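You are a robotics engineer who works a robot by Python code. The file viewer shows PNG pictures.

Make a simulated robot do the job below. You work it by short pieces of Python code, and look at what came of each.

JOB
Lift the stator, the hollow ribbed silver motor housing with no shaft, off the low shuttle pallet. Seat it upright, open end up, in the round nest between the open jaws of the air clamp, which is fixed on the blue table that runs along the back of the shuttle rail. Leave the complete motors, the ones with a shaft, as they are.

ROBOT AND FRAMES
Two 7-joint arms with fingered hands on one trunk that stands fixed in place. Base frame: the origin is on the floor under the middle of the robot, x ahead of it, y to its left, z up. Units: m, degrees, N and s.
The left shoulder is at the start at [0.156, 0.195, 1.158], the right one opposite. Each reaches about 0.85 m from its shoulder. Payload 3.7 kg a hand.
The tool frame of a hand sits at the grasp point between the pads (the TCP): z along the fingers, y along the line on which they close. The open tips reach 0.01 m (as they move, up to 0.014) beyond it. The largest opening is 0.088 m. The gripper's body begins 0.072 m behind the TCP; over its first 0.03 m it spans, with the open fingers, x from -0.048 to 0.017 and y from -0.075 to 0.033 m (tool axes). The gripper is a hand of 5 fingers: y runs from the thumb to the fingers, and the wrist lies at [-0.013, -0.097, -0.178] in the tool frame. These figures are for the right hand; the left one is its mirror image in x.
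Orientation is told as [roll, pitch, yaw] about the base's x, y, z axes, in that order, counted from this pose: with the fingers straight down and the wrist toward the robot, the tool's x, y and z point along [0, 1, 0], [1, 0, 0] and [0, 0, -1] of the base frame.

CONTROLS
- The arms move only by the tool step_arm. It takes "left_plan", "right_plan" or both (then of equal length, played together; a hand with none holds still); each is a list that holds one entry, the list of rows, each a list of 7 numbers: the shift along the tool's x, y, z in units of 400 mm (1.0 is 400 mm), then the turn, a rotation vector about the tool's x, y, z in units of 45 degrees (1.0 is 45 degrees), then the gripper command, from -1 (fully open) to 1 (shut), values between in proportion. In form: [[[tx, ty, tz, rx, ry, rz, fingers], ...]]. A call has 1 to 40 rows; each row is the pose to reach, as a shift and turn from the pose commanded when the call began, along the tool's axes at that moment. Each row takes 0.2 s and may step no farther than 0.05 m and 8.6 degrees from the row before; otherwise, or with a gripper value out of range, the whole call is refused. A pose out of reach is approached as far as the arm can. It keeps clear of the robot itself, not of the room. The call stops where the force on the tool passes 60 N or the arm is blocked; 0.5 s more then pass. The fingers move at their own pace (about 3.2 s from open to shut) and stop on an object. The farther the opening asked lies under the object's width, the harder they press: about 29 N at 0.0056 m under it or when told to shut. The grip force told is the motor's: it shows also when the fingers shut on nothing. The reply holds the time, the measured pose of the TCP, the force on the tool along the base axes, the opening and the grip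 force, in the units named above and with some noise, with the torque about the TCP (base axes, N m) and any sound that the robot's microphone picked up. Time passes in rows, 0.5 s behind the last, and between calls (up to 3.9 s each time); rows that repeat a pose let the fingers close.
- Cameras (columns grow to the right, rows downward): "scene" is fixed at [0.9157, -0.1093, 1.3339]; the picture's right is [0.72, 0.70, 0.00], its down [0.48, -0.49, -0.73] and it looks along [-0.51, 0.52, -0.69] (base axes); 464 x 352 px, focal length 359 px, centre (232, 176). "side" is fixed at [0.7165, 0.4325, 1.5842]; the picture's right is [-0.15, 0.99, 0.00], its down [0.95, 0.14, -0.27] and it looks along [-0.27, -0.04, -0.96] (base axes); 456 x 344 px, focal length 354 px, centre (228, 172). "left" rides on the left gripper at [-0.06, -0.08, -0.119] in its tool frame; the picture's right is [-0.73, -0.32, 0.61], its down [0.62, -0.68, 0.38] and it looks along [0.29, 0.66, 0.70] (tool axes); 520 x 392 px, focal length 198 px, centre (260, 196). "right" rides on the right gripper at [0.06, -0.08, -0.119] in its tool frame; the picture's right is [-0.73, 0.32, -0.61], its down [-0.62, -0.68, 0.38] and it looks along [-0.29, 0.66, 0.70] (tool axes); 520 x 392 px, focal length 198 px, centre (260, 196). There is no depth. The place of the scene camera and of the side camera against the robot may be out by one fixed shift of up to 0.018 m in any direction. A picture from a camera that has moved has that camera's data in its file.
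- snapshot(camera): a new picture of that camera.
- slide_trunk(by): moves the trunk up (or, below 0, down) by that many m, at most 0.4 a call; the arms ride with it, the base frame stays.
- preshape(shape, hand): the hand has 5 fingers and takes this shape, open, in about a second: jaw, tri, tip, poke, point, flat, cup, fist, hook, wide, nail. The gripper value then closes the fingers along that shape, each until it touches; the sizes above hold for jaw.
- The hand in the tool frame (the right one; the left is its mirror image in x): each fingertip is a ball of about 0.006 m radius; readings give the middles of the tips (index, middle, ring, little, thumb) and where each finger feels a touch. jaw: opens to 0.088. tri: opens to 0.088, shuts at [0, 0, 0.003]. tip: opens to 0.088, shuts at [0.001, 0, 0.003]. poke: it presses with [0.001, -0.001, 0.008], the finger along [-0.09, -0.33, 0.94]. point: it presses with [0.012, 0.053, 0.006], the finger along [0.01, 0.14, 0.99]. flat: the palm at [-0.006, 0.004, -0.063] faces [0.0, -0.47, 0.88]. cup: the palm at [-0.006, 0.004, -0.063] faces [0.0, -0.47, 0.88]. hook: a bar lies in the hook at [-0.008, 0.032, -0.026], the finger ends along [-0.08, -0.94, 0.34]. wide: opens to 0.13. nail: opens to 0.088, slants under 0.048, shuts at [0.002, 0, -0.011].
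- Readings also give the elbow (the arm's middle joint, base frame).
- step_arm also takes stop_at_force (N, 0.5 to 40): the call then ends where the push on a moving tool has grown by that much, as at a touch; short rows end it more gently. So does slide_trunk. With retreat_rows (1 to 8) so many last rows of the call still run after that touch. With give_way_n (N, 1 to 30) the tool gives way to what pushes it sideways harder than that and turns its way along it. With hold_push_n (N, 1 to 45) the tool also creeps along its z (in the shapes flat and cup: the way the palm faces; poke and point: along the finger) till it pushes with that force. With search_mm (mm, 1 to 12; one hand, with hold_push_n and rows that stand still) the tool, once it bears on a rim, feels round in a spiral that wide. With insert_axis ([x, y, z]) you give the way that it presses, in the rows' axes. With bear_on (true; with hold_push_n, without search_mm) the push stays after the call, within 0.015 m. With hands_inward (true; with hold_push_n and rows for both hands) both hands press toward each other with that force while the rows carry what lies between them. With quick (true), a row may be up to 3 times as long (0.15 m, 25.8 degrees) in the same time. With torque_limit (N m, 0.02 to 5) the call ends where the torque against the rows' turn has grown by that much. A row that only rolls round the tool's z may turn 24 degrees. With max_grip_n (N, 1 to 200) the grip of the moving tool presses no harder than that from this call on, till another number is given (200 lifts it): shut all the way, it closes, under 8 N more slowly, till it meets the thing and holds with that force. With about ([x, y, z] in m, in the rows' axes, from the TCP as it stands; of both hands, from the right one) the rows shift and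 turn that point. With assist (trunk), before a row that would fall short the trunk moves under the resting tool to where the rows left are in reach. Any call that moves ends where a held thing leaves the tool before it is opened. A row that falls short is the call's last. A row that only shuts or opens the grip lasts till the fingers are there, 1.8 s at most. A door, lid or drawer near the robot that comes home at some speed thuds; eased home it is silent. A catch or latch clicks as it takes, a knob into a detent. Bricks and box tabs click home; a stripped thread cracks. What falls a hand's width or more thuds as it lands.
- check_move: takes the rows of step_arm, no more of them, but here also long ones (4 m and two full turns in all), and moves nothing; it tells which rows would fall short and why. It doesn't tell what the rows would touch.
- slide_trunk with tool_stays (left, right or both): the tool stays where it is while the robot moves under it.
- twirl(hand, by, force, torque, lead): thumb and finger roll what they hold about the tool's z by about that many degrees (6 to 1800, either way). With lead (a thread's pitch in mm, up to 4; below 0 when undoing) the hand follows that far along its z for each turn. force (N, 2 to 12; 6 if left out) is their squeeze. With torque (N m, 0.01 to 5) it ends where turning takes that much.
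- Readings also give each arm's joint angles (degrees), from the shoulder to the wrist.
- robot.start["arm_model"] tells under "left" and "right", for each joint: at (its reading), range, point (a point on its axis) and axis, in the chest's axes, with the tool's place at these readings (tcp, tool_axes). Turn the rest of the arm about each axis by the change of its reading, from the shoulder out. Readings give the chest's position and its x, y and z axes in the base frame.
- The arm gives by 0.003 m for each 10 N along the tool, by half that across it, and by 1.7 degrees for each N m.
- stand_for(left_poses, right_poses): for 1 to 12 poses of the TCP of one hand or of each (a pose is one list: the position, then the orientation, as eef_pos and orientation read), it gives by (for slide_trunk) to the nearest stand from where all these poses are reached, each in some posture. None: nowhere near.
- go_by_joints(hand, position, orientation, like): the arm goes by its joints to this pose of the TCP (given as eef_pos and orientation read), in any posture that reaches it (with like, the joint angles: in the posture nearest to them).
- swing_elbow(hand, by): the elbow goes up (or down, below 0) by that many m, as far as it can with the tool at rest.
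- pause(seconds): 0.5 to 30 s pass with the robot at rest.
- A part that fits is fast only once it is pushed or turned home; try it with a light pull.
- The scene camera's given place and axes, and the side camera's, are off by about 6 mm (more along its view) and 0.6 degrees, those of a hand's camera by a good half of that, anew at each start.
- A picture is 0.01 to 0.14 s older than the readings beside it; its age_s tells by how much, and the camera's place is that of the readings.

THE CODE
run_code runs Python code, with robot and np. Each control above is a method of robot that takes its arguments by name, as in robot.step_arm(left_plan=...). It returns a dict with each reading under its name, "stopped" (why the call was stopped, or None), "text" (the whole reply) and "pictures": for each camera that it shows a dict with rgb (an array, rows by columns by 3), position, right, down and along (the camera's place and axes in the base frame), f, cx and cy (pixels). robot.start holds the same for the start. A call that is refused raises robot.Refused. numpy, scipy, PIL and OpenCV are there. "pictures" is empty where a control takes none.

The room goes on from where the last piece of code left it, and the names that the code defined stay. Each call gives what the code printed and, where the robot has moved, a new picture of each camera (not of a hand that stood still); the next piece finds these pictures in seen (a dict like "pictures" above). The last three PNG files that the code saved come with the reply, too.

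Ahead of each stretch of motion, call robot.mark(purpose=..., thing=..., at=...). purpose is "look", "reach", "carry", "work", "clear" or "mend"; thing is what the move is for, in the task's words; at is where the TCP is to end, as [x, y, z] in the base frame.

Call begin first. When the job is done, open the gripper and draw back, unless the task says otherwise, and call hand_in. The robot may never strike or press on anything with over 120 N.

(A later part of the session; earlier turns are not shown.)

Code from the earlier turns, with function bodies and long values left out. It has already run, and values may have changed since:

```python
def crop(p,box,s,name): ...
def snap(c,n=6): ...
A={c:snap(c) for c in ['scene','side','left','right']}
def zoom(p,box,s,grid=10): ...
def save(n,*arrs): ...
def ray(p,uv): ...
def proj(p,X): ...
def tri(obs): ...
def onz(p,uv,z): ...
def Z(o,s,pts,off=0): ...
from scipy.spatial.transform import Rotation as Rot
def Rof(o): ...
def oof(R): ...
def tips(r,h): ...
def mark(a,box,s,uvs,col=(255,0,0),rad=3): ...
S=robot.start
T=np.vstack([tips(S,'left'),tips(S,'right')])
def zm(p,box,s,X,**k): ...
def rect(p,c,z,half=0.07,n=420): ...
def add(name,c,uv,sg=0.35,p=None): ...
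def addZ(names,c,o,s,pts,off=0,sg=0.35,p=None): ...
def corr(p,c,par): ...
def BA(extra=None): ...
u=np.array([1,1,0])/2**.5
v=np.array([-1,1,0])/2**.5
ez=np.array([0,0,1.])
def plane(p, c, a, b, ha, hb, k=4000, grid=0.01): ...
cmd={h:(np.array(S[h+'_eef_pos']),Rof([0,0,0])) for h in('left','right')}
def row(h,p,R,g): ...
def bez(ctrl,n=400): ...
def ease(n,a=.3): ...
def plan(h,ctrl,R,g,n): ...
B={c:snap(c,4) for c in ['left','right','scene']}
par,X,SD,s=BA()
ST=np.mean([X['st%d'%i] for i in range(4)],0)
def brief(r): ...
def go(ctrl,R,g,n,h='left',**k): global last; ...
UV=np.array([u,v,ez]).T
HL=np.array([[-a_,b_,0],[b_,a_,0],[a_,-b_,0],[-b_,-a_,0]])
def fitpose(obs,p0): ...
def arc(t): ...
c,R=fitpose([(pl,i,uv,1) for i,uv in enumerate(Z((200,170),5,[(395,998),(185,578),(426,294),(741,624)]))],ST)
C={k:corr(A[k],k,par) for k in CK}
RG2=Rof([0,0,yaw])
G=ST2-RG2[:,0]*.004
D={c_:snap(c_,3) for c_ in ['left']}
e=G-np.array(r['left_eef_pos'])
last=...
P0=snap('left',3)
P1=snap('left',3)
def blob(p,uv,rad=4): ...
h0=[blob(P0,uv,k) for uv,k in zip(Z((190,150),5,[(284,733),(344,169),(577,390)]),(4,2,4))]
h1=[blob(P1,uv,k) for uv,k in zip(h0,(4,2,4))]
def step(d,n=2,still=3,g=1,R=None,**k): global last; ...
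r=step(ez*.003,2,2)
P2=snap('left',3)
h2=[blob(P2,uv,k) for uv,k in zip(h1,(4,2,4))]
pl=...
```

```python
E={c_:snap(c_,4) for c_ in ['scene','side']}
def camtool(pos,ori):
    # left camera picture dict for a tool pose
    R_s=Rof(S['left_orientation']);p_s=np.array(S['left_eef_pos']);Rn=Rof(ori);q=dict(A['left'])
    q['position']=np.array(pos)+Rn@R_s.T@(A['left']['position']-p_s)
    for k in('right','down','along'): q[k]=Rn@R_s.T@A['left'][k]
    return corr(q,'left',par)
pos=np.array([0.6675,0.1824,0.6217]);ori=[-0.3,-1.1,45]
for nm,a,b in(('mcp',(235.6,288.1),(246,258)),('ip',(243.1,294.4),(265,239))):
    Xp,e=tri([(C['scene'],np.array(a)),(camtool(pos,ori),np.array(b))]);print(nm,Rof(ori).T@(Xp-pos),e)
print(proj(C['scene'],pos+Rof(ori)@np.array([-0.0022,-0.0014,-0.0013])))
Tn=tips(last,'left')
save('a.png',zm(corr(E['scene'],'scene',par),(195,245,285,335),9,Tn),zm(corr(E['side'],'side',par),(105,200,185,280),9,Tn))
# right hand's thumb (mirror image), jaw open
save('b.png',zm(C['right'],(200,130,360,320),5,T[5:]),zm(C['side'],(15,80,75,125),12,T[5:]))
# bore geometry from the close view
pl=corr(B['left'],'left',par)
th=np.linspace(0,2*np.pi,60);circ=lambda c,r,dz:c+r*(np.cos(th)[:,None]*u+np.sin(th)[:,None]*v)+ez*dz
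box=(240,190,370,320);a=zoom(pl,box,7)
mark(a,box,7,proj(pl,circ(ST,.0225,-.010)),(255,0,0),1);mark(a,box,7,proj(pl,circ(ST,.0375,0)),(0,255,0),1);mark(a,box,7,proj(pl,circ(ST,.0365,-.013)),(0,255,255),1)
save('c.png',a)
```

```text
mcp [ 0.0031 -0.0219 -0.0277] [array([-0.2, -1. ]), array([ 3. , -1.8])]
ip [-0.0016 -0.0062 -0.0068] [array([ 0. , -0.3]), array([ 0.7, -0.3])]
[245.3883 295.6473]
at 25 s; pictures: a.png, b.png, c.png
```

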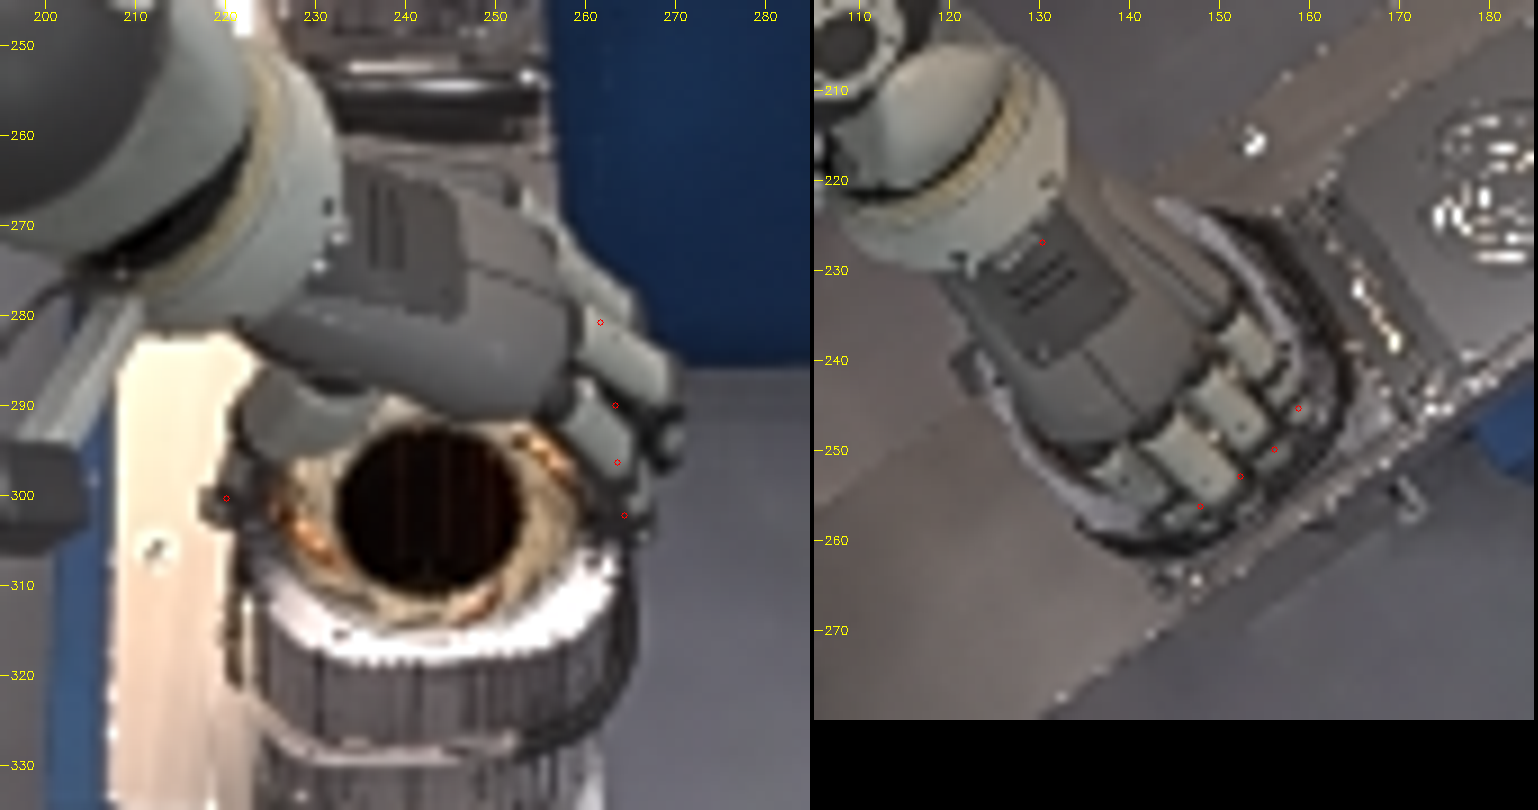

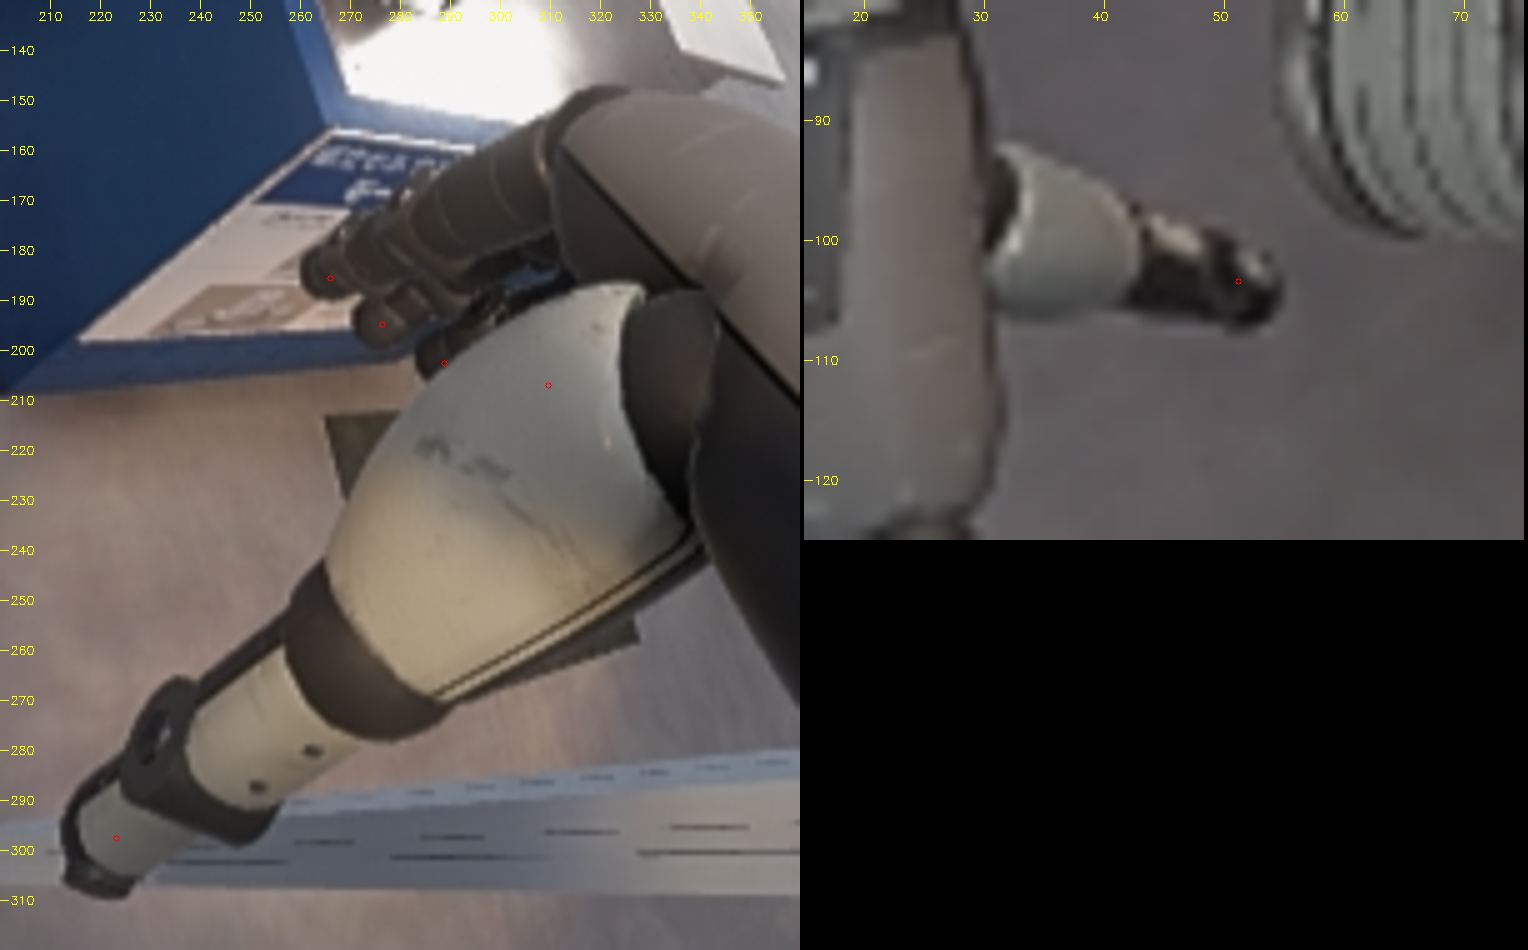

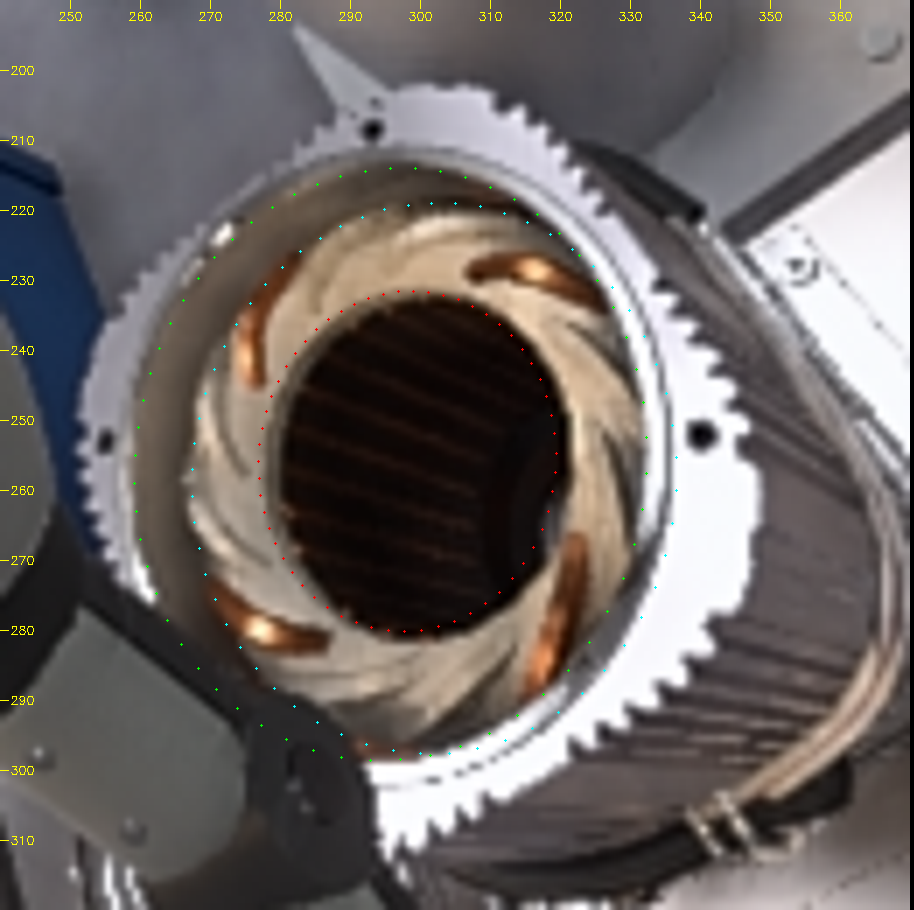

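```python
def Rw(yaw,phi):
    R=Rof([0,0,yaw]); return Rot.from_rotvec(R[:,0]*phi,degrees=True).as_matrix()@R
print(Rw(45,20))
import re
STc=np.array([0.6595,0.1815,0.601]); NEc=np.array([0.5025,0.7313,0.758])
for yaw in (45,135,225,-45):
  for phi in (0,10,20,30):
    R=Rw(yaw,phi);e=Rof([0,0,yaw])[:,1]
    out=[]
    for p in (STc+e*.033-ez*.043,NEc+e*.033-ez*.043,NEc+e*.033-ez*.01):
        t=robot.check_move(left_plan=[[row('left',p,R,0)]])['text'].split('\n')[0]
        m_=re.search(r'short by ([\d.]+) m and ([\d.]+)',t)
        out.append('ok' if 'every row' in t else m_.groups() if m_ else t)
    sf=robot.stand_for(left_poses=[[float(x) for x in np.r_[p,oof(R)]] for p in (STc+e*.033-ez*.043,NEc+e*.033-ez*.043,NEc+e*.033-ez*.0)])['text']
    print(yaw,phi,out,sf)
```

```text
[[-0.7071  0.6645 -0.2418]
 [ 0.7071  0.6645 -0.2418]
 [ 0.     -0.342  -0.9397]]
45 0 ['ok', 'ok', 'ok'] by: -0.1
45 10 ['ok', ('0.031', '1.0'), ('0.011', '0.0')] by: -0.1
45 20 ['ok', ('0.072', '3.0'), ('0.055', '2.0')] by: None
45 30 [('0.008', '4.0'), ('0.114', '6.0'), ('0.099', '5.0')] by: None
135 0 [('0.024', '37.0'), ('0.046', '6.0'), ('0.025', '4.0')] by: -0.1
135 10 [('0.014', '21.0'), ('0.044', '6.0'), ('0.025', '3.0')] by: -0.1
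135 20 ['ok', ('0.047', '7.0'), ('0.029', '4.0')] by: -0.1
135 30 ['ok', ('0.057', '8.0'), ('0.04', '6.0')] by: None
225 0 [('0.039', '128.0'), ('0.18', '56.0'), ('0.165', '50.0')] by: None
225 10 [('0.036', '118.0'), ('0.124', '39.0'), ('0.106', '32.0')] by: None
225 20 [('0.03', '98.0'), ('0.064', '20.0'), ('0.044', '13.0')] by: -0.1
225 30 [('0.018', '57.0'), ('0.004', '1.0'), 'ok'] by: -0.1
-45 0 ['ok', ('0.096', '16.0'), ('0.082', '13.0')] by: None
-45 10 ['ok', ('0.086', '14.0'), ('0.071', '12.0')] by: None
-45 20 [('0.004', '6.0'), ('0.079', '13.0'), ('0.063', '10.0')] by: None
-45 30 [('0.011', '18.0'), ('0.075', '13.0'), ('0.059', '10.0')] by: None
at 25 s; pictures: scene, side
```

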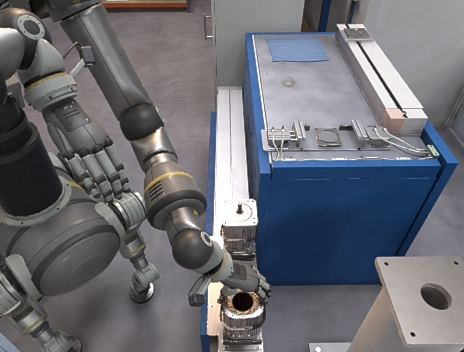

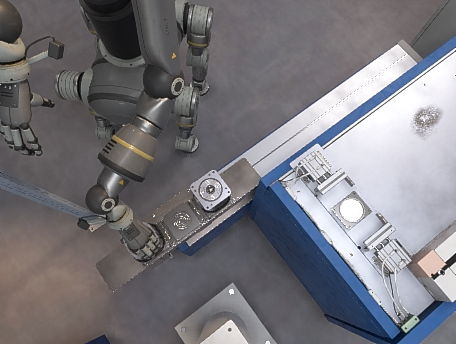

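```python
h2=[blob(P2,uv,k) for uv,k in zip(Z((190,150),4,[(1061,594),(1099,155),(1289,336)],804),(4,2,4))]
pl=corr(P2,'left',par);c,R=fitpose([(pl,i,uv,1) for i,uv in zip((0,2,3),h2)],ST)
yaw=48.3;phi=14
RW=Rw(yaw,phi);e=Rof([0,0,yaw])[:,1];xw=RW[:,0]
STc=np.array([0.6597,0.1818,0.601])
GW=STc+e*.0325-xw*.003-ez*.043
pre=GW+ez*.056
robot.mark(purpose='mend',thing='stator',at=[float(x) for x in pre])
last=robot.preshape(shape='jaw',hand='left');brief(last)
p0=cmd['left'][0]
rows,Ps=plan('left',[p0+ez*.03,pre+ez*.015,pre],RW,0.09,11)
for i in range(3): rows[i][6]=-1.0
print(Ps)
last=robot.step_arm(left_plan=[rows]);brief(last);cmd['left']=(Ps[-1],RW)
D={c_:snap(c_,3) for c_ in ['left','scene']}
save('a.png',zoom(D['left'],(190,150,400,372),5),zoom(D['scene'],(195,245,285,352),8))
```

```text
top [0.6597 0.1811 0.5972] rotvec uvz [ 0.2434 -1.0651  2.0007] res [ 0. -0.  0.  0.  0.  0.]
stopped None
clock: 25.6
left_eef_pos: [0.6634, 0.1777, 0.6002]
left_orientation: [0.1, 0.3, 46.6]
left_wrist_force: [1.2, 1.2, 0.6]
left_moment: [-0.01, 0.01, -0.01]
left_opening: 0.0877
left_gripper_force: 0.1
left_shape: jaw
left_fingertips: [[-0.005, 0.0508, 0.0019], [0.0093, 0.0509, 0.0036], [0.0227, 0.051, 0.0012], [0.0366, 0.0456, -0.0151], [-0.0004, -0.05, 0.0015]]
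left_touch: [[-0.0053, 0.0453, 0.0004], [0.0079, 0.0459, 0.0032], -, -, -]
left_joint angles: [44.2, 7.4, -30.3, 61.9, -18.9, -69.4, 79.5]
left_elbow: [0.3083, 0.2219, 0.8641]
right_elbow: [0.4832, -0.2694, 1.1531]
trunk travel left (down, up): [-0.18, 0.236]
chest position: [0.138, -0.0002, 1.1649]
chest axes: [[0.9337, 0.0, -0.3581], [0.0, 1.0, 0.0], [0.3581, 0.0, 0.9337]]
[[0.6616 0.1782 0.6026]
 [0.6618 0.1783 0.6057]
 [0.6625 0.1792 0.6109]
 [0.6645 0.1816 0.6172]
 [0.6678 0.1855 0.6219]
 [0.672  0.1904 0.6245]
 [0.6765 0.1957 0.6246]
 [0.6807 0.2007 0.622 ]
 [0.6829 0.2033 0.6181]
 [0.6835 0.204  0.6151]
 [0.6836 0.2041 0.614 ]]
stopped None
clock: 28.3
left_eef_pos: [0.6831, 0.2018, 0.6123]
left_orientation: [0.3, 14.3, 48.3]
left_wrist_force: [1.2, -0.9, -1.0]
left_moment: [-0.04, 0.02, 0.0]
left_opening: 0.0448
left_gripper_force: 14.1
left_shape: jaw
left_fingertips: [[-0.0049, 0.0298, 0.0035], [0.0094, 0.0288, 0.003], [0.0228, 0.0256, -0.0007], [0.0358, 0.0284, -0.0105], [0.0, -0.0271, 0.0025]]
left_joint angles: [51.5, 8.2, -22.6, 53.9, -2.9, -70.8, 66.5]
left_elbow: [0.349, 0.2325, 0.8871]
right_elbow: [0.4806, -0.2715, 1.1492]
left joints allow a turn about the tool's z of: [90.0, -30.0]
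trunk travel left (down, up): [-0.18, 0.236]
chest position: [0.1382, -0.0002, 1.1647]
chest axes: [[0.9335, 0.0, -0.3587], [0.0, 1.0, 0.0], [0.3587, 0.0, 0.9335]]
at 28 s; pictures: scene, left, side, a.png
```

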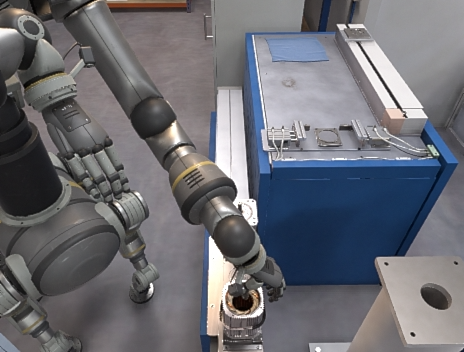

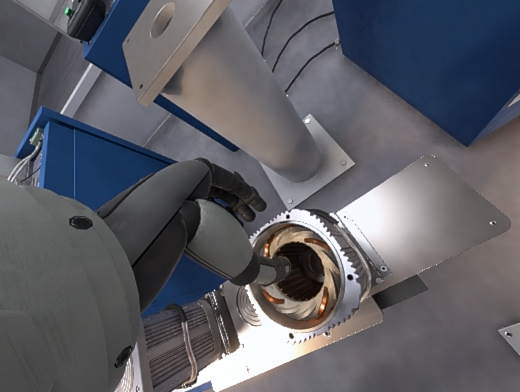

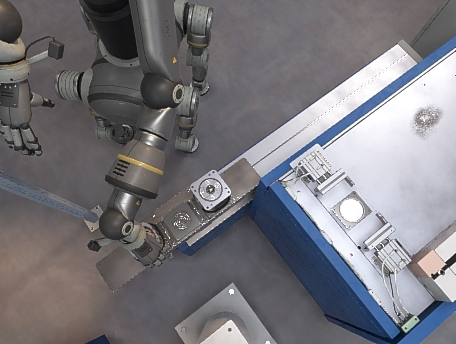

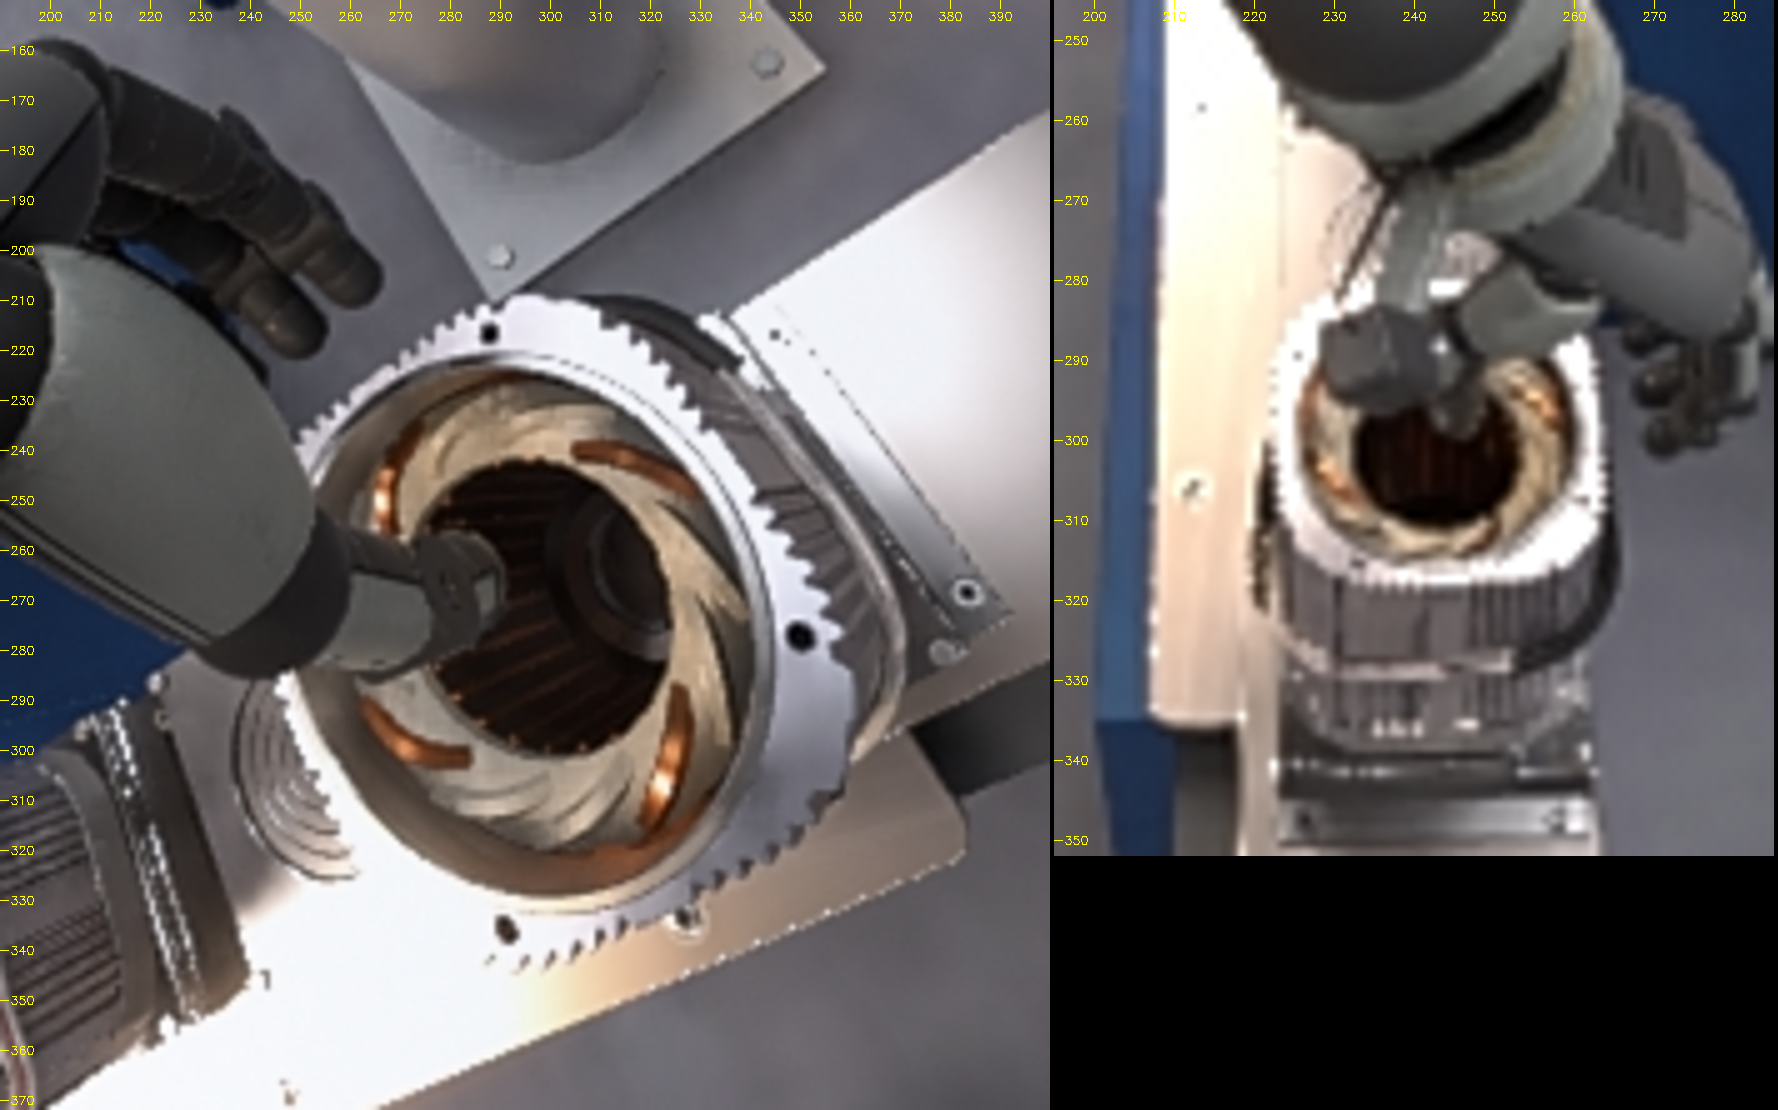

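```python
pl=corr(D['left'],'left',par)
c,R=fitpose([(pl,i,blob(D['left'],uv),1) for i,uv in zip((0,2,3),Z((190,150),5,[(506,930),(489,333),(800,636)]))],ST)
robot.mark(purpose='reach',thing='stator',at=[float(x) for x in GW])
r=go([GW],RW,0.09,12,stop_at_force=8)
print((tips(r,'left')-STc)@np.array([e,xw,ez]).T)
D={c_:snap(c_,3) for c_ in ['left','scene']}
save('a.png',zoom(D['left'],(170,150,380,372),5),zoom(D['scene'],(195,245,285,352),8))
```

```text
top [0.6595 0.181  0.5978] rotvec uvz [-0.1854  0.2078  2.2342] res [ 0.  0. -0.  0.  0.  0.]
stopped None
clock: 31.5
left_eef_pos: [0.683, 0.2024, 0.5568]
left_orientation: [0.3, 14.3, 48.3]
left_wrist_force: [-0.3, 0.2, 0.5]
left_moment: [-0.02, -0.01, 0.04]
left_opening: 0.0409
left_gripper_force: 0.0
left_shape: jaw
left_fingertips: [[-0.0045, 0.0261, 0.0033], [0.0089, 0.026, 0.0028], [0.0228, 0.0256, -0.0007], [0.0358, 0.0284, -0.0105], [0.0, -0.0271, 0.0025]]
left_joint angles: [57.3, 4.1, -23.3, 31.4, -5.1, -55.4, 69.2]
left_elbow: [0.3773, 0.2099, 0.9042]
right_elbow: [0.4806, -0.2715, 1.1492]
left joints allow a turn about the tool's z of: [60.0, -10.0]
trunk travel left (down, up): [-0.18, 0.236]
chest position: [0.1382, -0.0002, 1.1648]
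chest axes: [[0.9335, 0.0, -0.3586], [0.0, 1.0, 0.0], [0.3586, 0.0, 0.9335]]
[[ 0.0554 -0.0082 -0.0539]
 [ 0.0554  0.0052 -0.0533]
 [ 0.0559  0.0191 -0.0497]
 [ 0.061   0.0321 -0.0409]
 [ 0.004  -0.0037 -0.0399]]
at 32 s; pictures: scene, left, side, a.png
```

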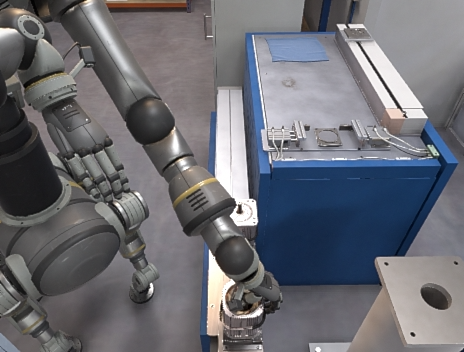

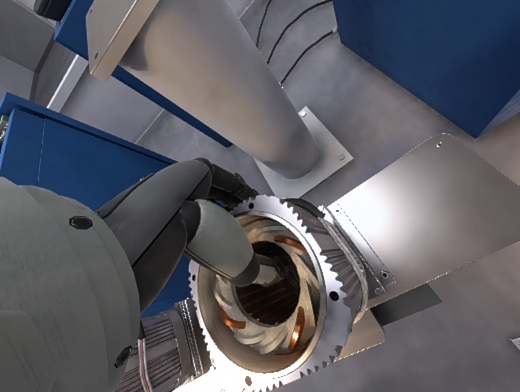

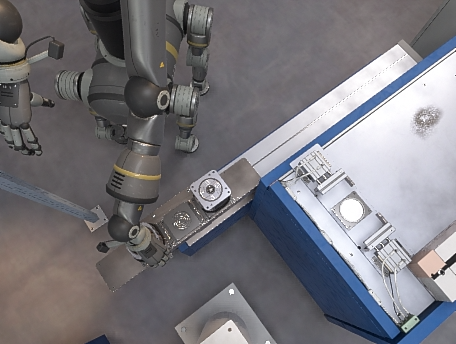

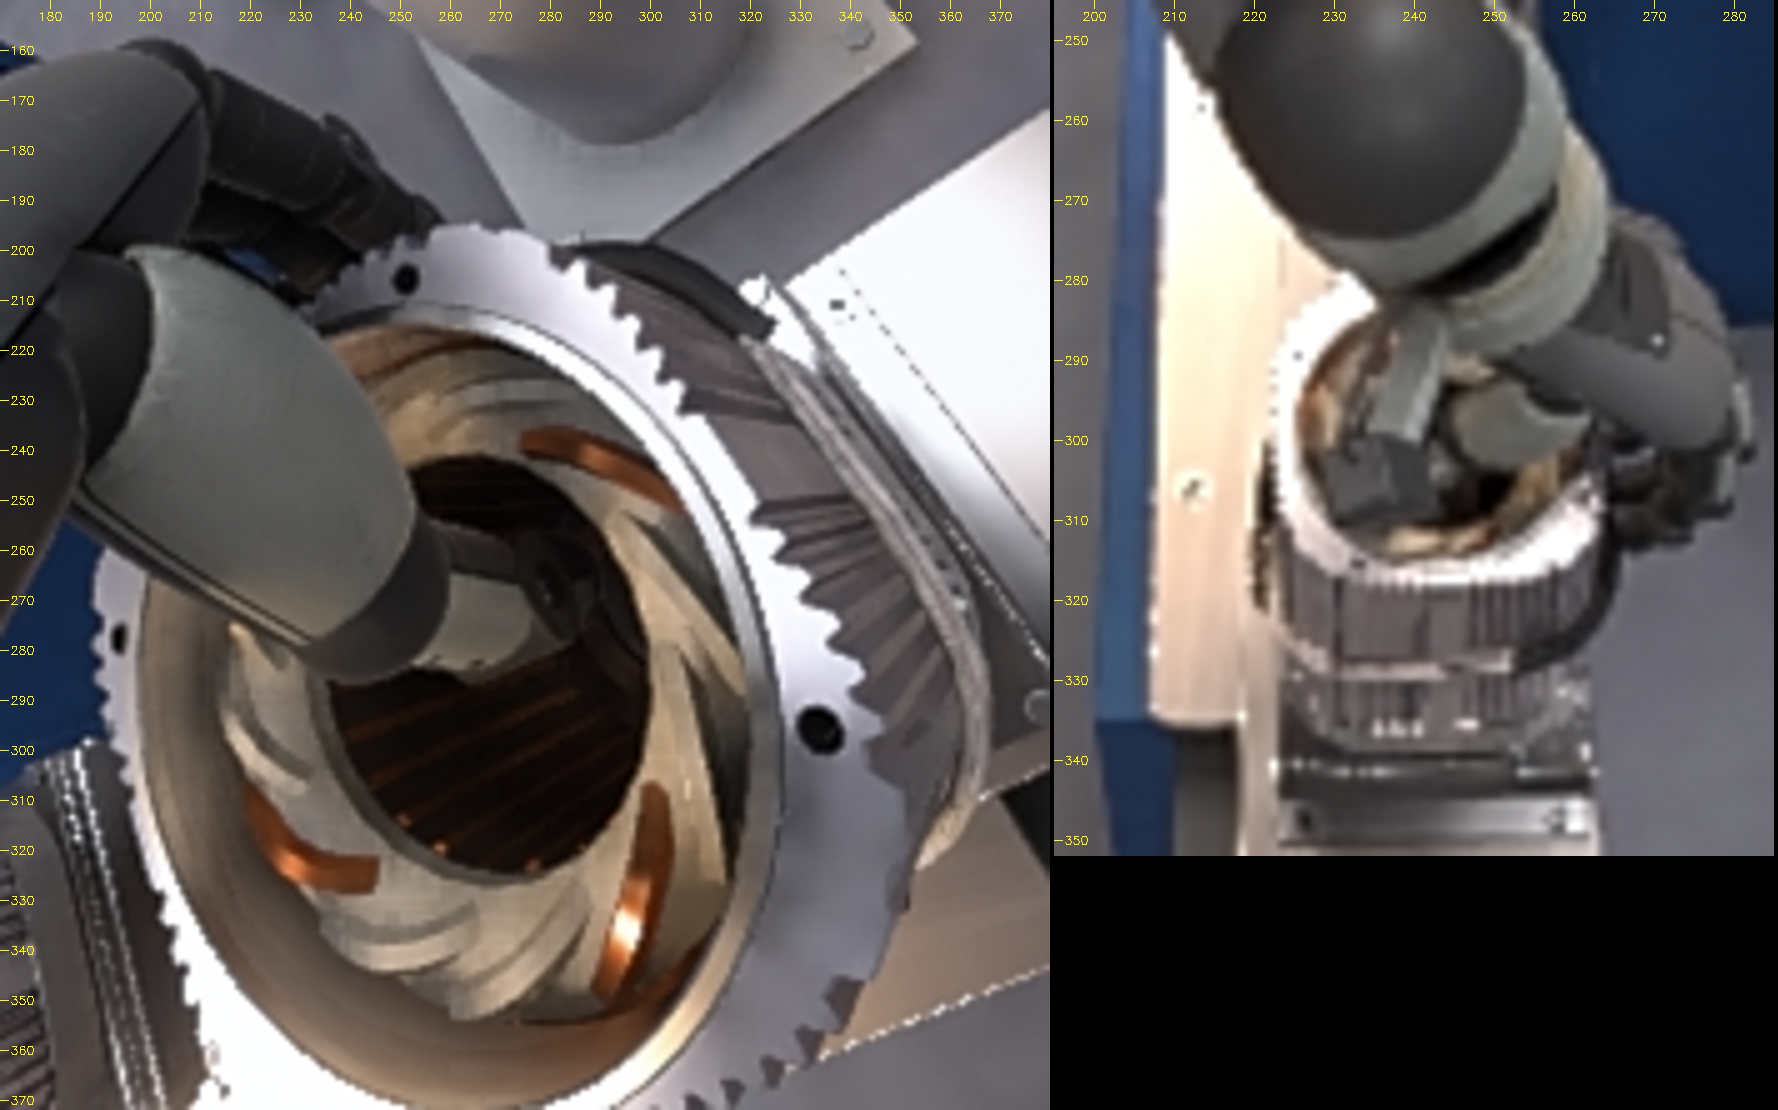

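```python
GW=GW+e*.0025
robot.mark(purpose='reach',thing='stator',at=[float(x) for x in GW])
rows=[row('left',GW,RW,0.2),row('left',GW,RW,1)]
last=robot.step_arm(left_plan=[rows]);brief(last);cmd['left']=(GW,RW)
EB=np.array([e,xw,ez]).T
def touches(r,o=None):
    o=STc if o is None else o
    Rt=Rof(r['left_orientation']);pt=np.array(r['left_eef_pos'])
    for t in r.get('left_touch') or []:
        try: print('   ',(pt+Rt@np.array(t,float)-o)@EB)
        except Exception as ex_: print('   ',t)
print(type(last.get('left_touch')));print((tips(last,'left')-STc)@EB)
if not isinstance(last.get('left_touch'),str): touches(last)
P0=snap('left',3);save('a.png',zoom(P0,(170,150,400,392),4))
```

```text
stopped None
clock: 33.4
left_eef_pos: [0.6824, 0.2049, 0.5547]
left_orientation: [0.3, 14.6, 48.4]
left_wrist_force: [-2.6, -1.1, -0.8]
left_moment: [-0.14, 0.02, -0.07]
left_opening: 0.0176
left_gripper_force: 28.8
left_shape: jaw
left_fingertips: [[-0.0028, 0.0148, 0.0025], [0.008, 0.0168, 0.0034], [0.0238, 0.0188, -0.0003], [0.0357, 0.0121, -0.0101], [0.0031, -0.0135, 0.0004]]
left_touch: [[-0.0034, 0.0152, -0.0011], [0.0091, 0.014, 0.0013], [0.0224, 0.0161, -0.0005], -, [0.0011, -0.0097, 0.0011]]
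left_joint angles: [57.7, 4.0, -23.2, 30.4, -4.8, -54.8, 68.8]
left_elbow: [0.3776, 0.2083, 0.9063]
right_elbow: [0.4798, -0.2696, 1.1519]
left joints allow a turn about the tool's z of: [60.0, -10.0]
trunk travel left (down, up): [-0.18, 0.236]
chest position: [0.138, 0.0004, 1.1653]
chest axes: [[0.9331, -0.0001, -0.3597], [0.0, 1.0, -0.0002], [0.3597, 0.0002, 0.9331]]
<class 'list'>
[[ 0.046  -0.0043 -0.0525]
 [ 0.0477  0.0065 -0.0538]
 [ 0.0506  0.0222 -0.0506]
 [ 0.0466  0.0341 -0.0394]
 [ 0.0192  0.0015 -0.0433]]
    [ 0.0473 -0.005  -0.0491]
    [ 0.0456  0.0075 -0.051 ]
    [ 0.048   0.0208 -0.0498]
    None
    [ 0.0227 -0.0005 -0.0449]
at 33 s; pictures: scene, left, side, a.png
```

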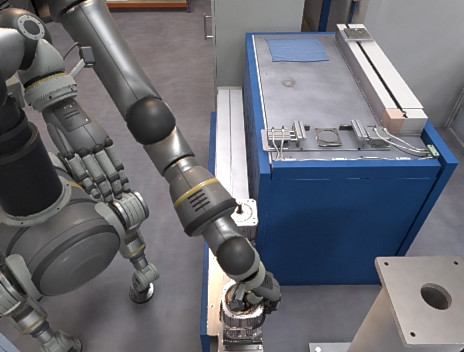

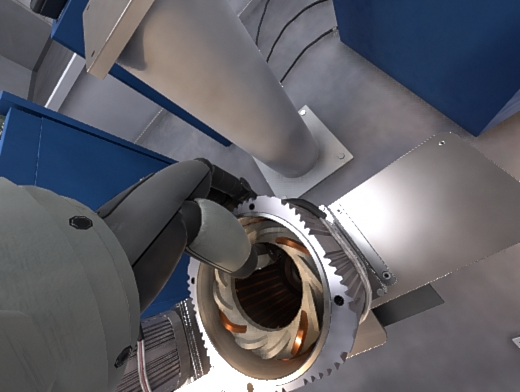

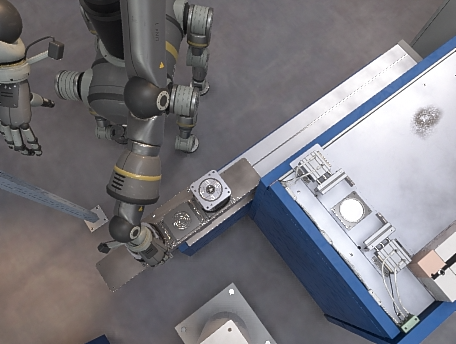

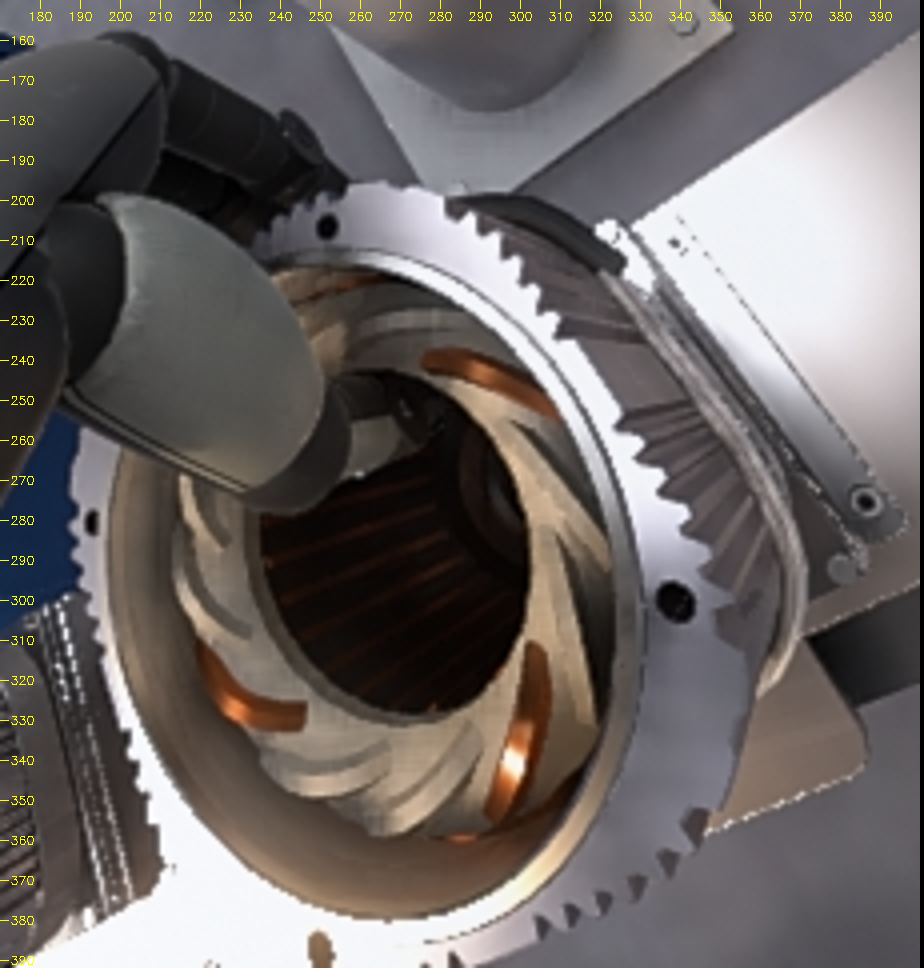

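```python
def inhand(p,uvs,idx=(0,1,2,3),rads=(6,3,4,7),show=True):
    pl=corr(p,'left',par)
    h=[blob(p,uv,rads[i]) if uv[1]<380 else np.array(uv,float) for i,uv in zip(idx,uvs)]
    c,R=fitpose([(pl,i,uv,1) for i,uv in zip(idx,h)],p['position']+np.array(p['along'])*.12)
    # tool pose from the camera data
    Bn=np.array([p['right'],p['down'],p['along']]).T;B0=np.array([A['left'][k] for k in('right','down','along')]).T
    Rt=Bn@np.linalg.inv(B0)@Rof(S['left_orientation']);pt=p['position']-Rt@Rof(S['left_orientation']).T@(A['left']['position']-np.array(S['left_eef_pos']))
    print('  tool',pt,oof(Rt),' top in tool',Rt.T@(c-pt),'axis in tool',Rt.T@R[:,2],' TCP in stator',R.T@(pt-c))
    return h,c,R
h0,c,R=inhand(P0,Z((170,150),4,[(92,522),(327,227),(675,602)]),(1,2,3))
robot.mark(purpose='carry',thing='stator',at=[float(x) for x in GW+ez*.014])
r=step(ez*.014,5,0);touches(r)
P1=snap('left',3);D=snap('scene',3);save('a.png',zoom(P1,(170,150,400,392),4),zoom(D,(195,245,285,352),8))
```

```text
top [0.6594 0.1811 0.5968] rotvec uvz [ 0.456  -0.6206  2.0605] res [ 0.  0.  0.  0.  0. -0.]
  tool [0.6836 0.2024 0.5535] [ 0.3901 14.4988 48.1847]  top in tool [ 0.0041 -0.0419 -0.0339] axis in tool [-0.001  -0.2612 -0.9654]  TCP in stator [ 0.0316 -0.0036 -0.0436]
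stopped None
clock: 35.2
left_eef_pos: [0.6839, 0.2054, 0.5696]
left_orientation: [0.3, 14.4, 48.3]
left_wrist_force: [-0.2, 0.2, -16.1]
left_moment: [0.44, -0.29, -0.04]
left_opening: 0.0168
left_gripper_force: 28.8
left_shape: jaw
left_fingertips: [[-0.007, 0.0162, 0.0039], [0.008, 0.0155, 0.0031], [0.0234, 0.0186, 0.0007], [0.0357, 0.0121, -0.0101], [-0.0022, -0.0136, 0.0022]]
left_touch: [[-0.0071, 0.0149, 0.0031], [0.007, 0.0141, 0.0013], [0.0225, 0.0139, -0.0009], -, [-0.0022, -0.01, -0.0006]]
left_joint angles: [55.1, 5.5, -22.7, 38.6, -4.5, -59.9, 68.0]
left_elbow: [0.3626, 0.2155, 0.8985]
right_elbow: [0.4798, -0.2696, 1.1519]
left joints allow a turn about the tool's z of: [70.0, -10.0]
trunk travel left (down, up): [-0.18, 0.236]
chest position: [0.1385, 0.0005, 1.1654]
chest axes: [[0.933, -0.0001, -0.3598], [0.0, 1.0, -0.0003], [0.3598, 0.0002, 0.933]]
F uvz [  0.       0.2828 -16.1   ] M uvz [ 0.1061 -0.5162 -0.04  ]
    [ 0.0474 -0.0095 -0.0381]
    [ 0.0471  0.0046 -0.0361]
    [ 0.0474  0.0201 -0.0339]
    None
    [ 0.0242 -0.0046 -0.0283]
at 35 s; pictures: scene, left, side, a.png
```

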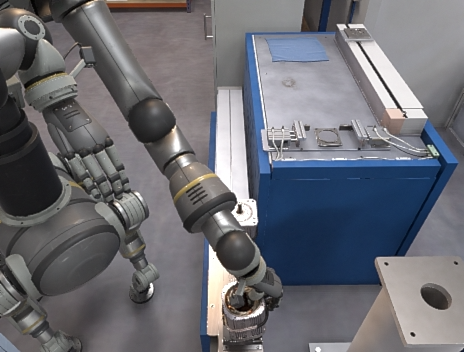

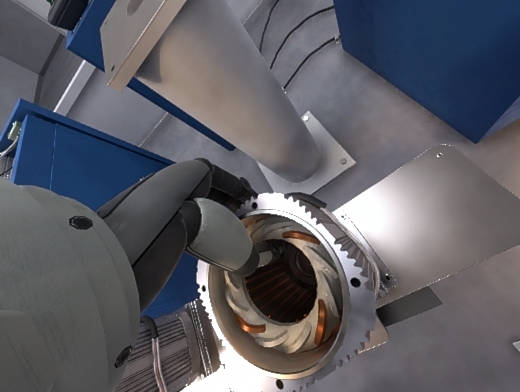

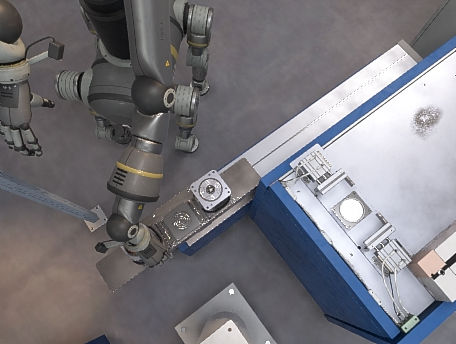

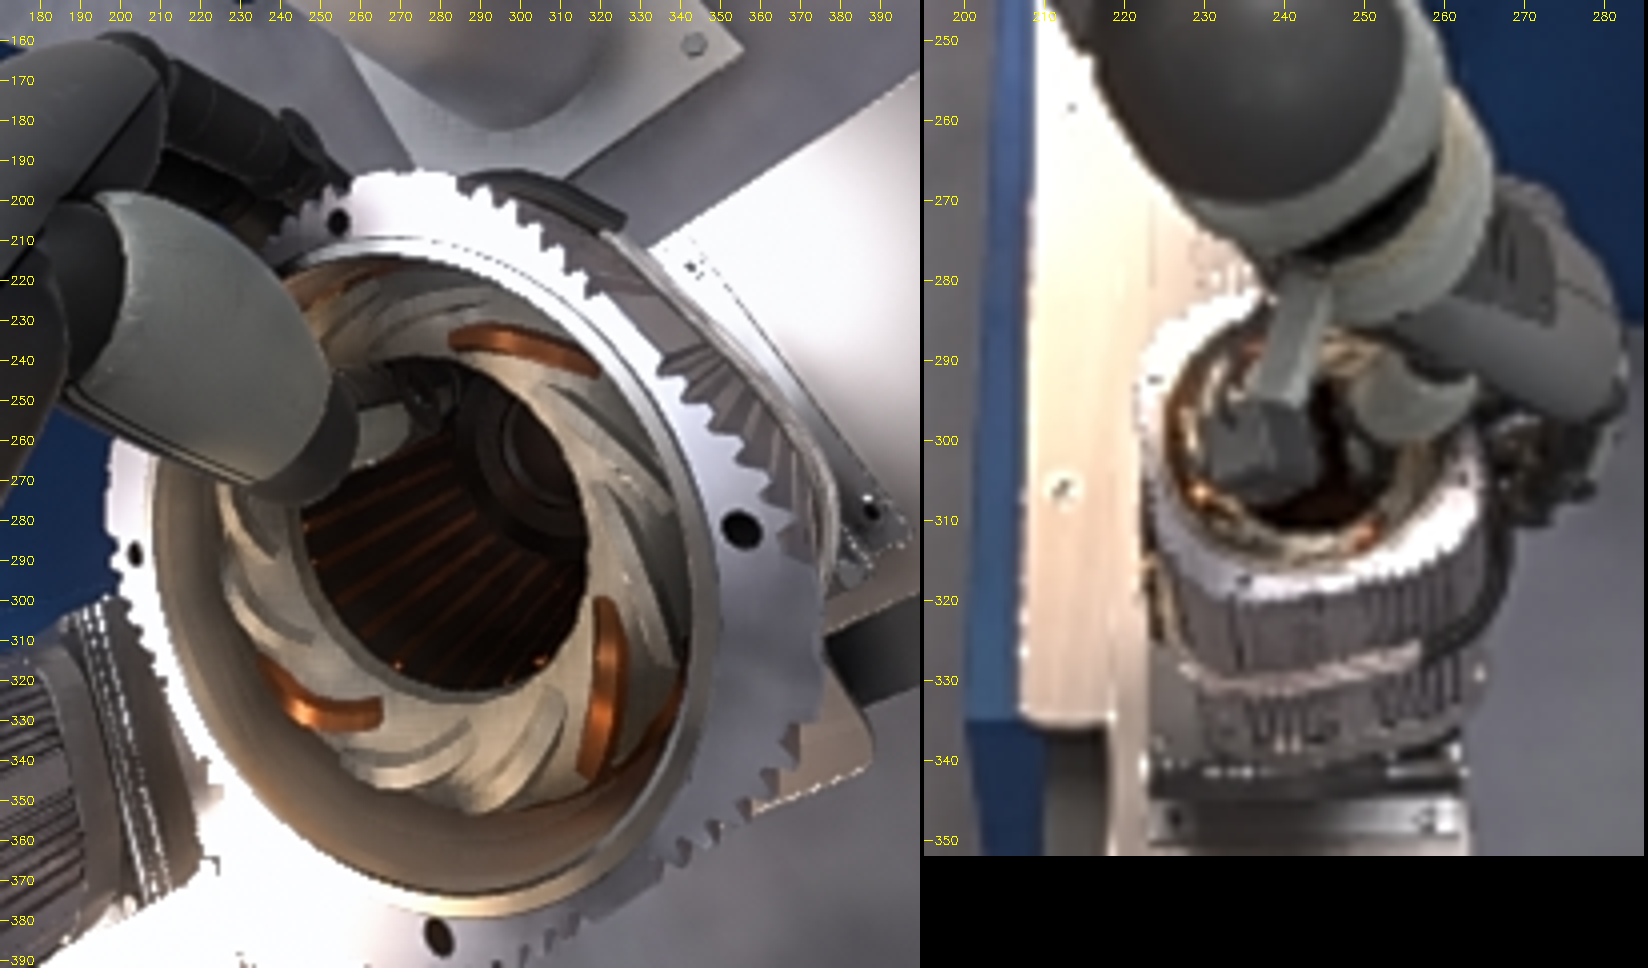

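```python
h1,c,R=inhand(P1,Z((170,150),4,[(439,937),(135,553),(338,221),(741,529)]))
print('bottom centre',UV.T@(c-R[:,2]*.107-ST))
for sgn in((-1,0),(1,0),(0,1),(0,-1)): print(sgn,UV.T@(c-R[:,2]*.107+R[:,0]*.0435*sgn[0]+R[:,1]*.0435*sgn[1]-ST))
print('tips in stator',(tips(last,'left')-c)@R)
```

```text
top [0.6639 0.1756 0.6098] rotvec uvz [ 0.0766 -4.9013  9.608 ] res [-0.  -0.   0.   0.2  0.1 -0.2 -0.1  0. ]
  tool [0.6853 0.2035 0.5703] [ 0.4231 14.1319 48.3246]  top in tool [-0.0024 -0.0436 -0.0297] axis in tool [ 0.0034 -0.326  -0.9454]  TCP in stator [ 0.0316 -0.001  -0.0423]
bottom centre [ 0.008  -0.0061 -0.0947]
(-1, 0) [-0.0347 -0.0134 -0.0984]
(1, 0) [ 0.0508  0.0011 -0.091 ]
(0, 1) [ 0.0008  0.0367 -0.095 ]
(0, -1) [ 0.0153 -0.049  -0.0945]
tips in stator [[ 0.0454 -0.0073 -0.0521]
 [ 0.0467  0.0076 -0.0511]
 [ 0.0521  0.0225 -0.0498]
 [ 0.0509  0.035  -0.0375]
 [ 0.0186  0.0005 -0.0406]]
at 35 s; pictures: none, as the robot has not moved
```

```python
def pose_for(top,yaw,phi):
    R=Rw(yaw,phi);e_=Rof([0,0,yaw])[:,1]
    return top+e_*.0316-ez*.0423,R
def sf(*poses): return robot.stand_for(left_poses=[[float(x) for x in np.r_[p,oof(R)]] for p,R in poses])['by']
def cm(*poses):
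    return robot.check_move(left_plan=[[row('left',p,R,1) for p,R in poses]])['text'].split('\n')[0]
for yaw_ in (39,60,80,100,129,150):
    q=pose_for(NEc,yaw_,19)
    print(yaw_,sf(q),cm(pose_for(np.array([.62,.45,.82]),(yaw_+48)/2,19),q))
# envelope of the wrist
def wristpose(w,yaw,phi):
    R=Rw(yaw,phi);return np.array(w)-R@np.array([.013,-.097,-.178]),R
for z in (0.915,0.6):
    print('x',z,[(round(x,2),sf(wristpose([x,.195,z],0,0))) for x in np.arange(.4,1.0,.03)])
print('y',[(round(y,2),sf(wristpose([.2,y,.915],80,0))) for y in np.arange(.66,.9,.02)])
print('d',[(round(d,2),sf(wristpose([.156+d*.545,.195+d*.839,.915],57,0))) for d in np.arange(.5,.72,.01)])
```

```text
39 None left hand would fall short: row 2 (row 2: the arm is stretched; short by 0.076 m and 1.0 degrees; the last pose is in reach with the trunk moved by -0.15 m; with assist the robot looks for a place from which the rows are in reach)
60 None left hand would fall short: row 2 (row 2: the arm is stretched; short by 0.069 m and 2.0 degrees; the last pose is in reach with the trunk moved by -0.15 m; with assist the robot looks for a place from which the rows are in reach)
80 -0.1 left hand would fall short: row 2 (row 2: the arm is stretched; short by 0.063 m and 3.0 degrees; the last pose is in reach with the trunk moved by -0.15 m; with assist the robot looks for a place from which the rows are in reach)
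100 -0.1 left hand would fall short: row 2 (row 2: the arm is stretched; short by 0.057 m and 5.0 degrees; the last pose is in reach with the trunk moved by -0.15 m; with assist the robot looks for a place from which the rows are in reach)
129 -0.1 left hand would fall short: row 2 (row 2: the arm is stretched; short by 0.052 m and 7.0 degrees; the last pose is in reach with the trunk moved by -0.15 m; with assist the robot looks for a place from which the rows are in reach)
150 -0.1 left hand would fall short: row 2 (row 2: the arm is stretched; short by 0.047 m and 8.0 degrees; the last pose is in reach with the trunk moved by -0.15 m; with assist the robot looks for a place from which the rows are in reach)
x 0.915 [(np.float64(0.4), 0.0), (np.float64(0.43), 0.0), (np.float64(0.46), 0.0), (np.float64(0.49), 0.0), (np.float64(0.52), 0.0), (np.float64(0.55), 0.0), (np.float64(0.58), 0.0), (np.float64(0.61), 0.0), (np.float64(0.64), -0.1), (np.float64(0.67), -0.1), (np.float64(0.7), -0.1), (np.float64(0.73), -0.1), (np.float64(0.76), -0.1), (np.float64(0.79), -0.1), (np.float64(0.82), -0.1), (np.float64(0.85), None), (np.float64(0.88), None), (np.float64(0.91), None), (np.float64(0.94), None), (np.float64(0.97), None)]
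x 0.6 [(np.float64(0.4), -0.1), (np.float64(0.43), -0.1), (np.float64(0.46), -0.1), (np.float64(0.49), -0.1), (np.float64(0.52), -0.1), (np.float64(0.55), -0.1), (np.float64(0.58), -0.1), (np.float64(0.61), -0.1), (np.float64(0.64), -0.1), (np.float64(0.67), None), (np.float64(0.7), None), (np.float64(0.73), None), (np.float64(0.76), None), (np.float64(0.79), None), (np.float64(0.82), None), (np.float64(0.85), None), (np.float64(0.88), None), (np.float64(0.91), None), (np.float64(0.94), None), (np.float64(0.97), None)]
y [(np.float64(0.66), -0.1), (np.float64(0.68), -0.1), (np.float64(0.7), -0.1), (np.float64(0.72), -0.1), (np.float64(0.74), -0.1), (np.float64(0.76), -0.1), (np.float64(0.78), -0.1), (np.float64(0.8), None), (np.float64(0.82), None), (np.float64(0.84), None), (np.float64(0.86), None), (np.float64(0.88), None)]
d [(np.float64(0.5), -0.1), (np.float64(0.51), -0.1), (np.float64(0.52), -0.1), (np.float64(0.53), -0.1), (np.float64(0.54), -0.1), (np.float64(0.55), -0.1), (np.float64(0.56), -0.1), (np.float64(0.57), -0.1), (np.float64(0.58), -0.1), (np.float64(0.59), -0.1), (np.float64(0.6), -0.1), (np.float64(0.61), -0.1), (np.float64(0.62), -0.1), (np.float64(0.63), -0.1), (np.float64(0.64), None), (np.float64(0.65), None), (np.float64(0.66), None), (np.float64(0.67), None), (np.float64(0.68), None), (np.float64(0.69), None), (np.float64(0.7), None), (np.float64(0.71), None)]
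at 35 s; pictures: scene, side
```

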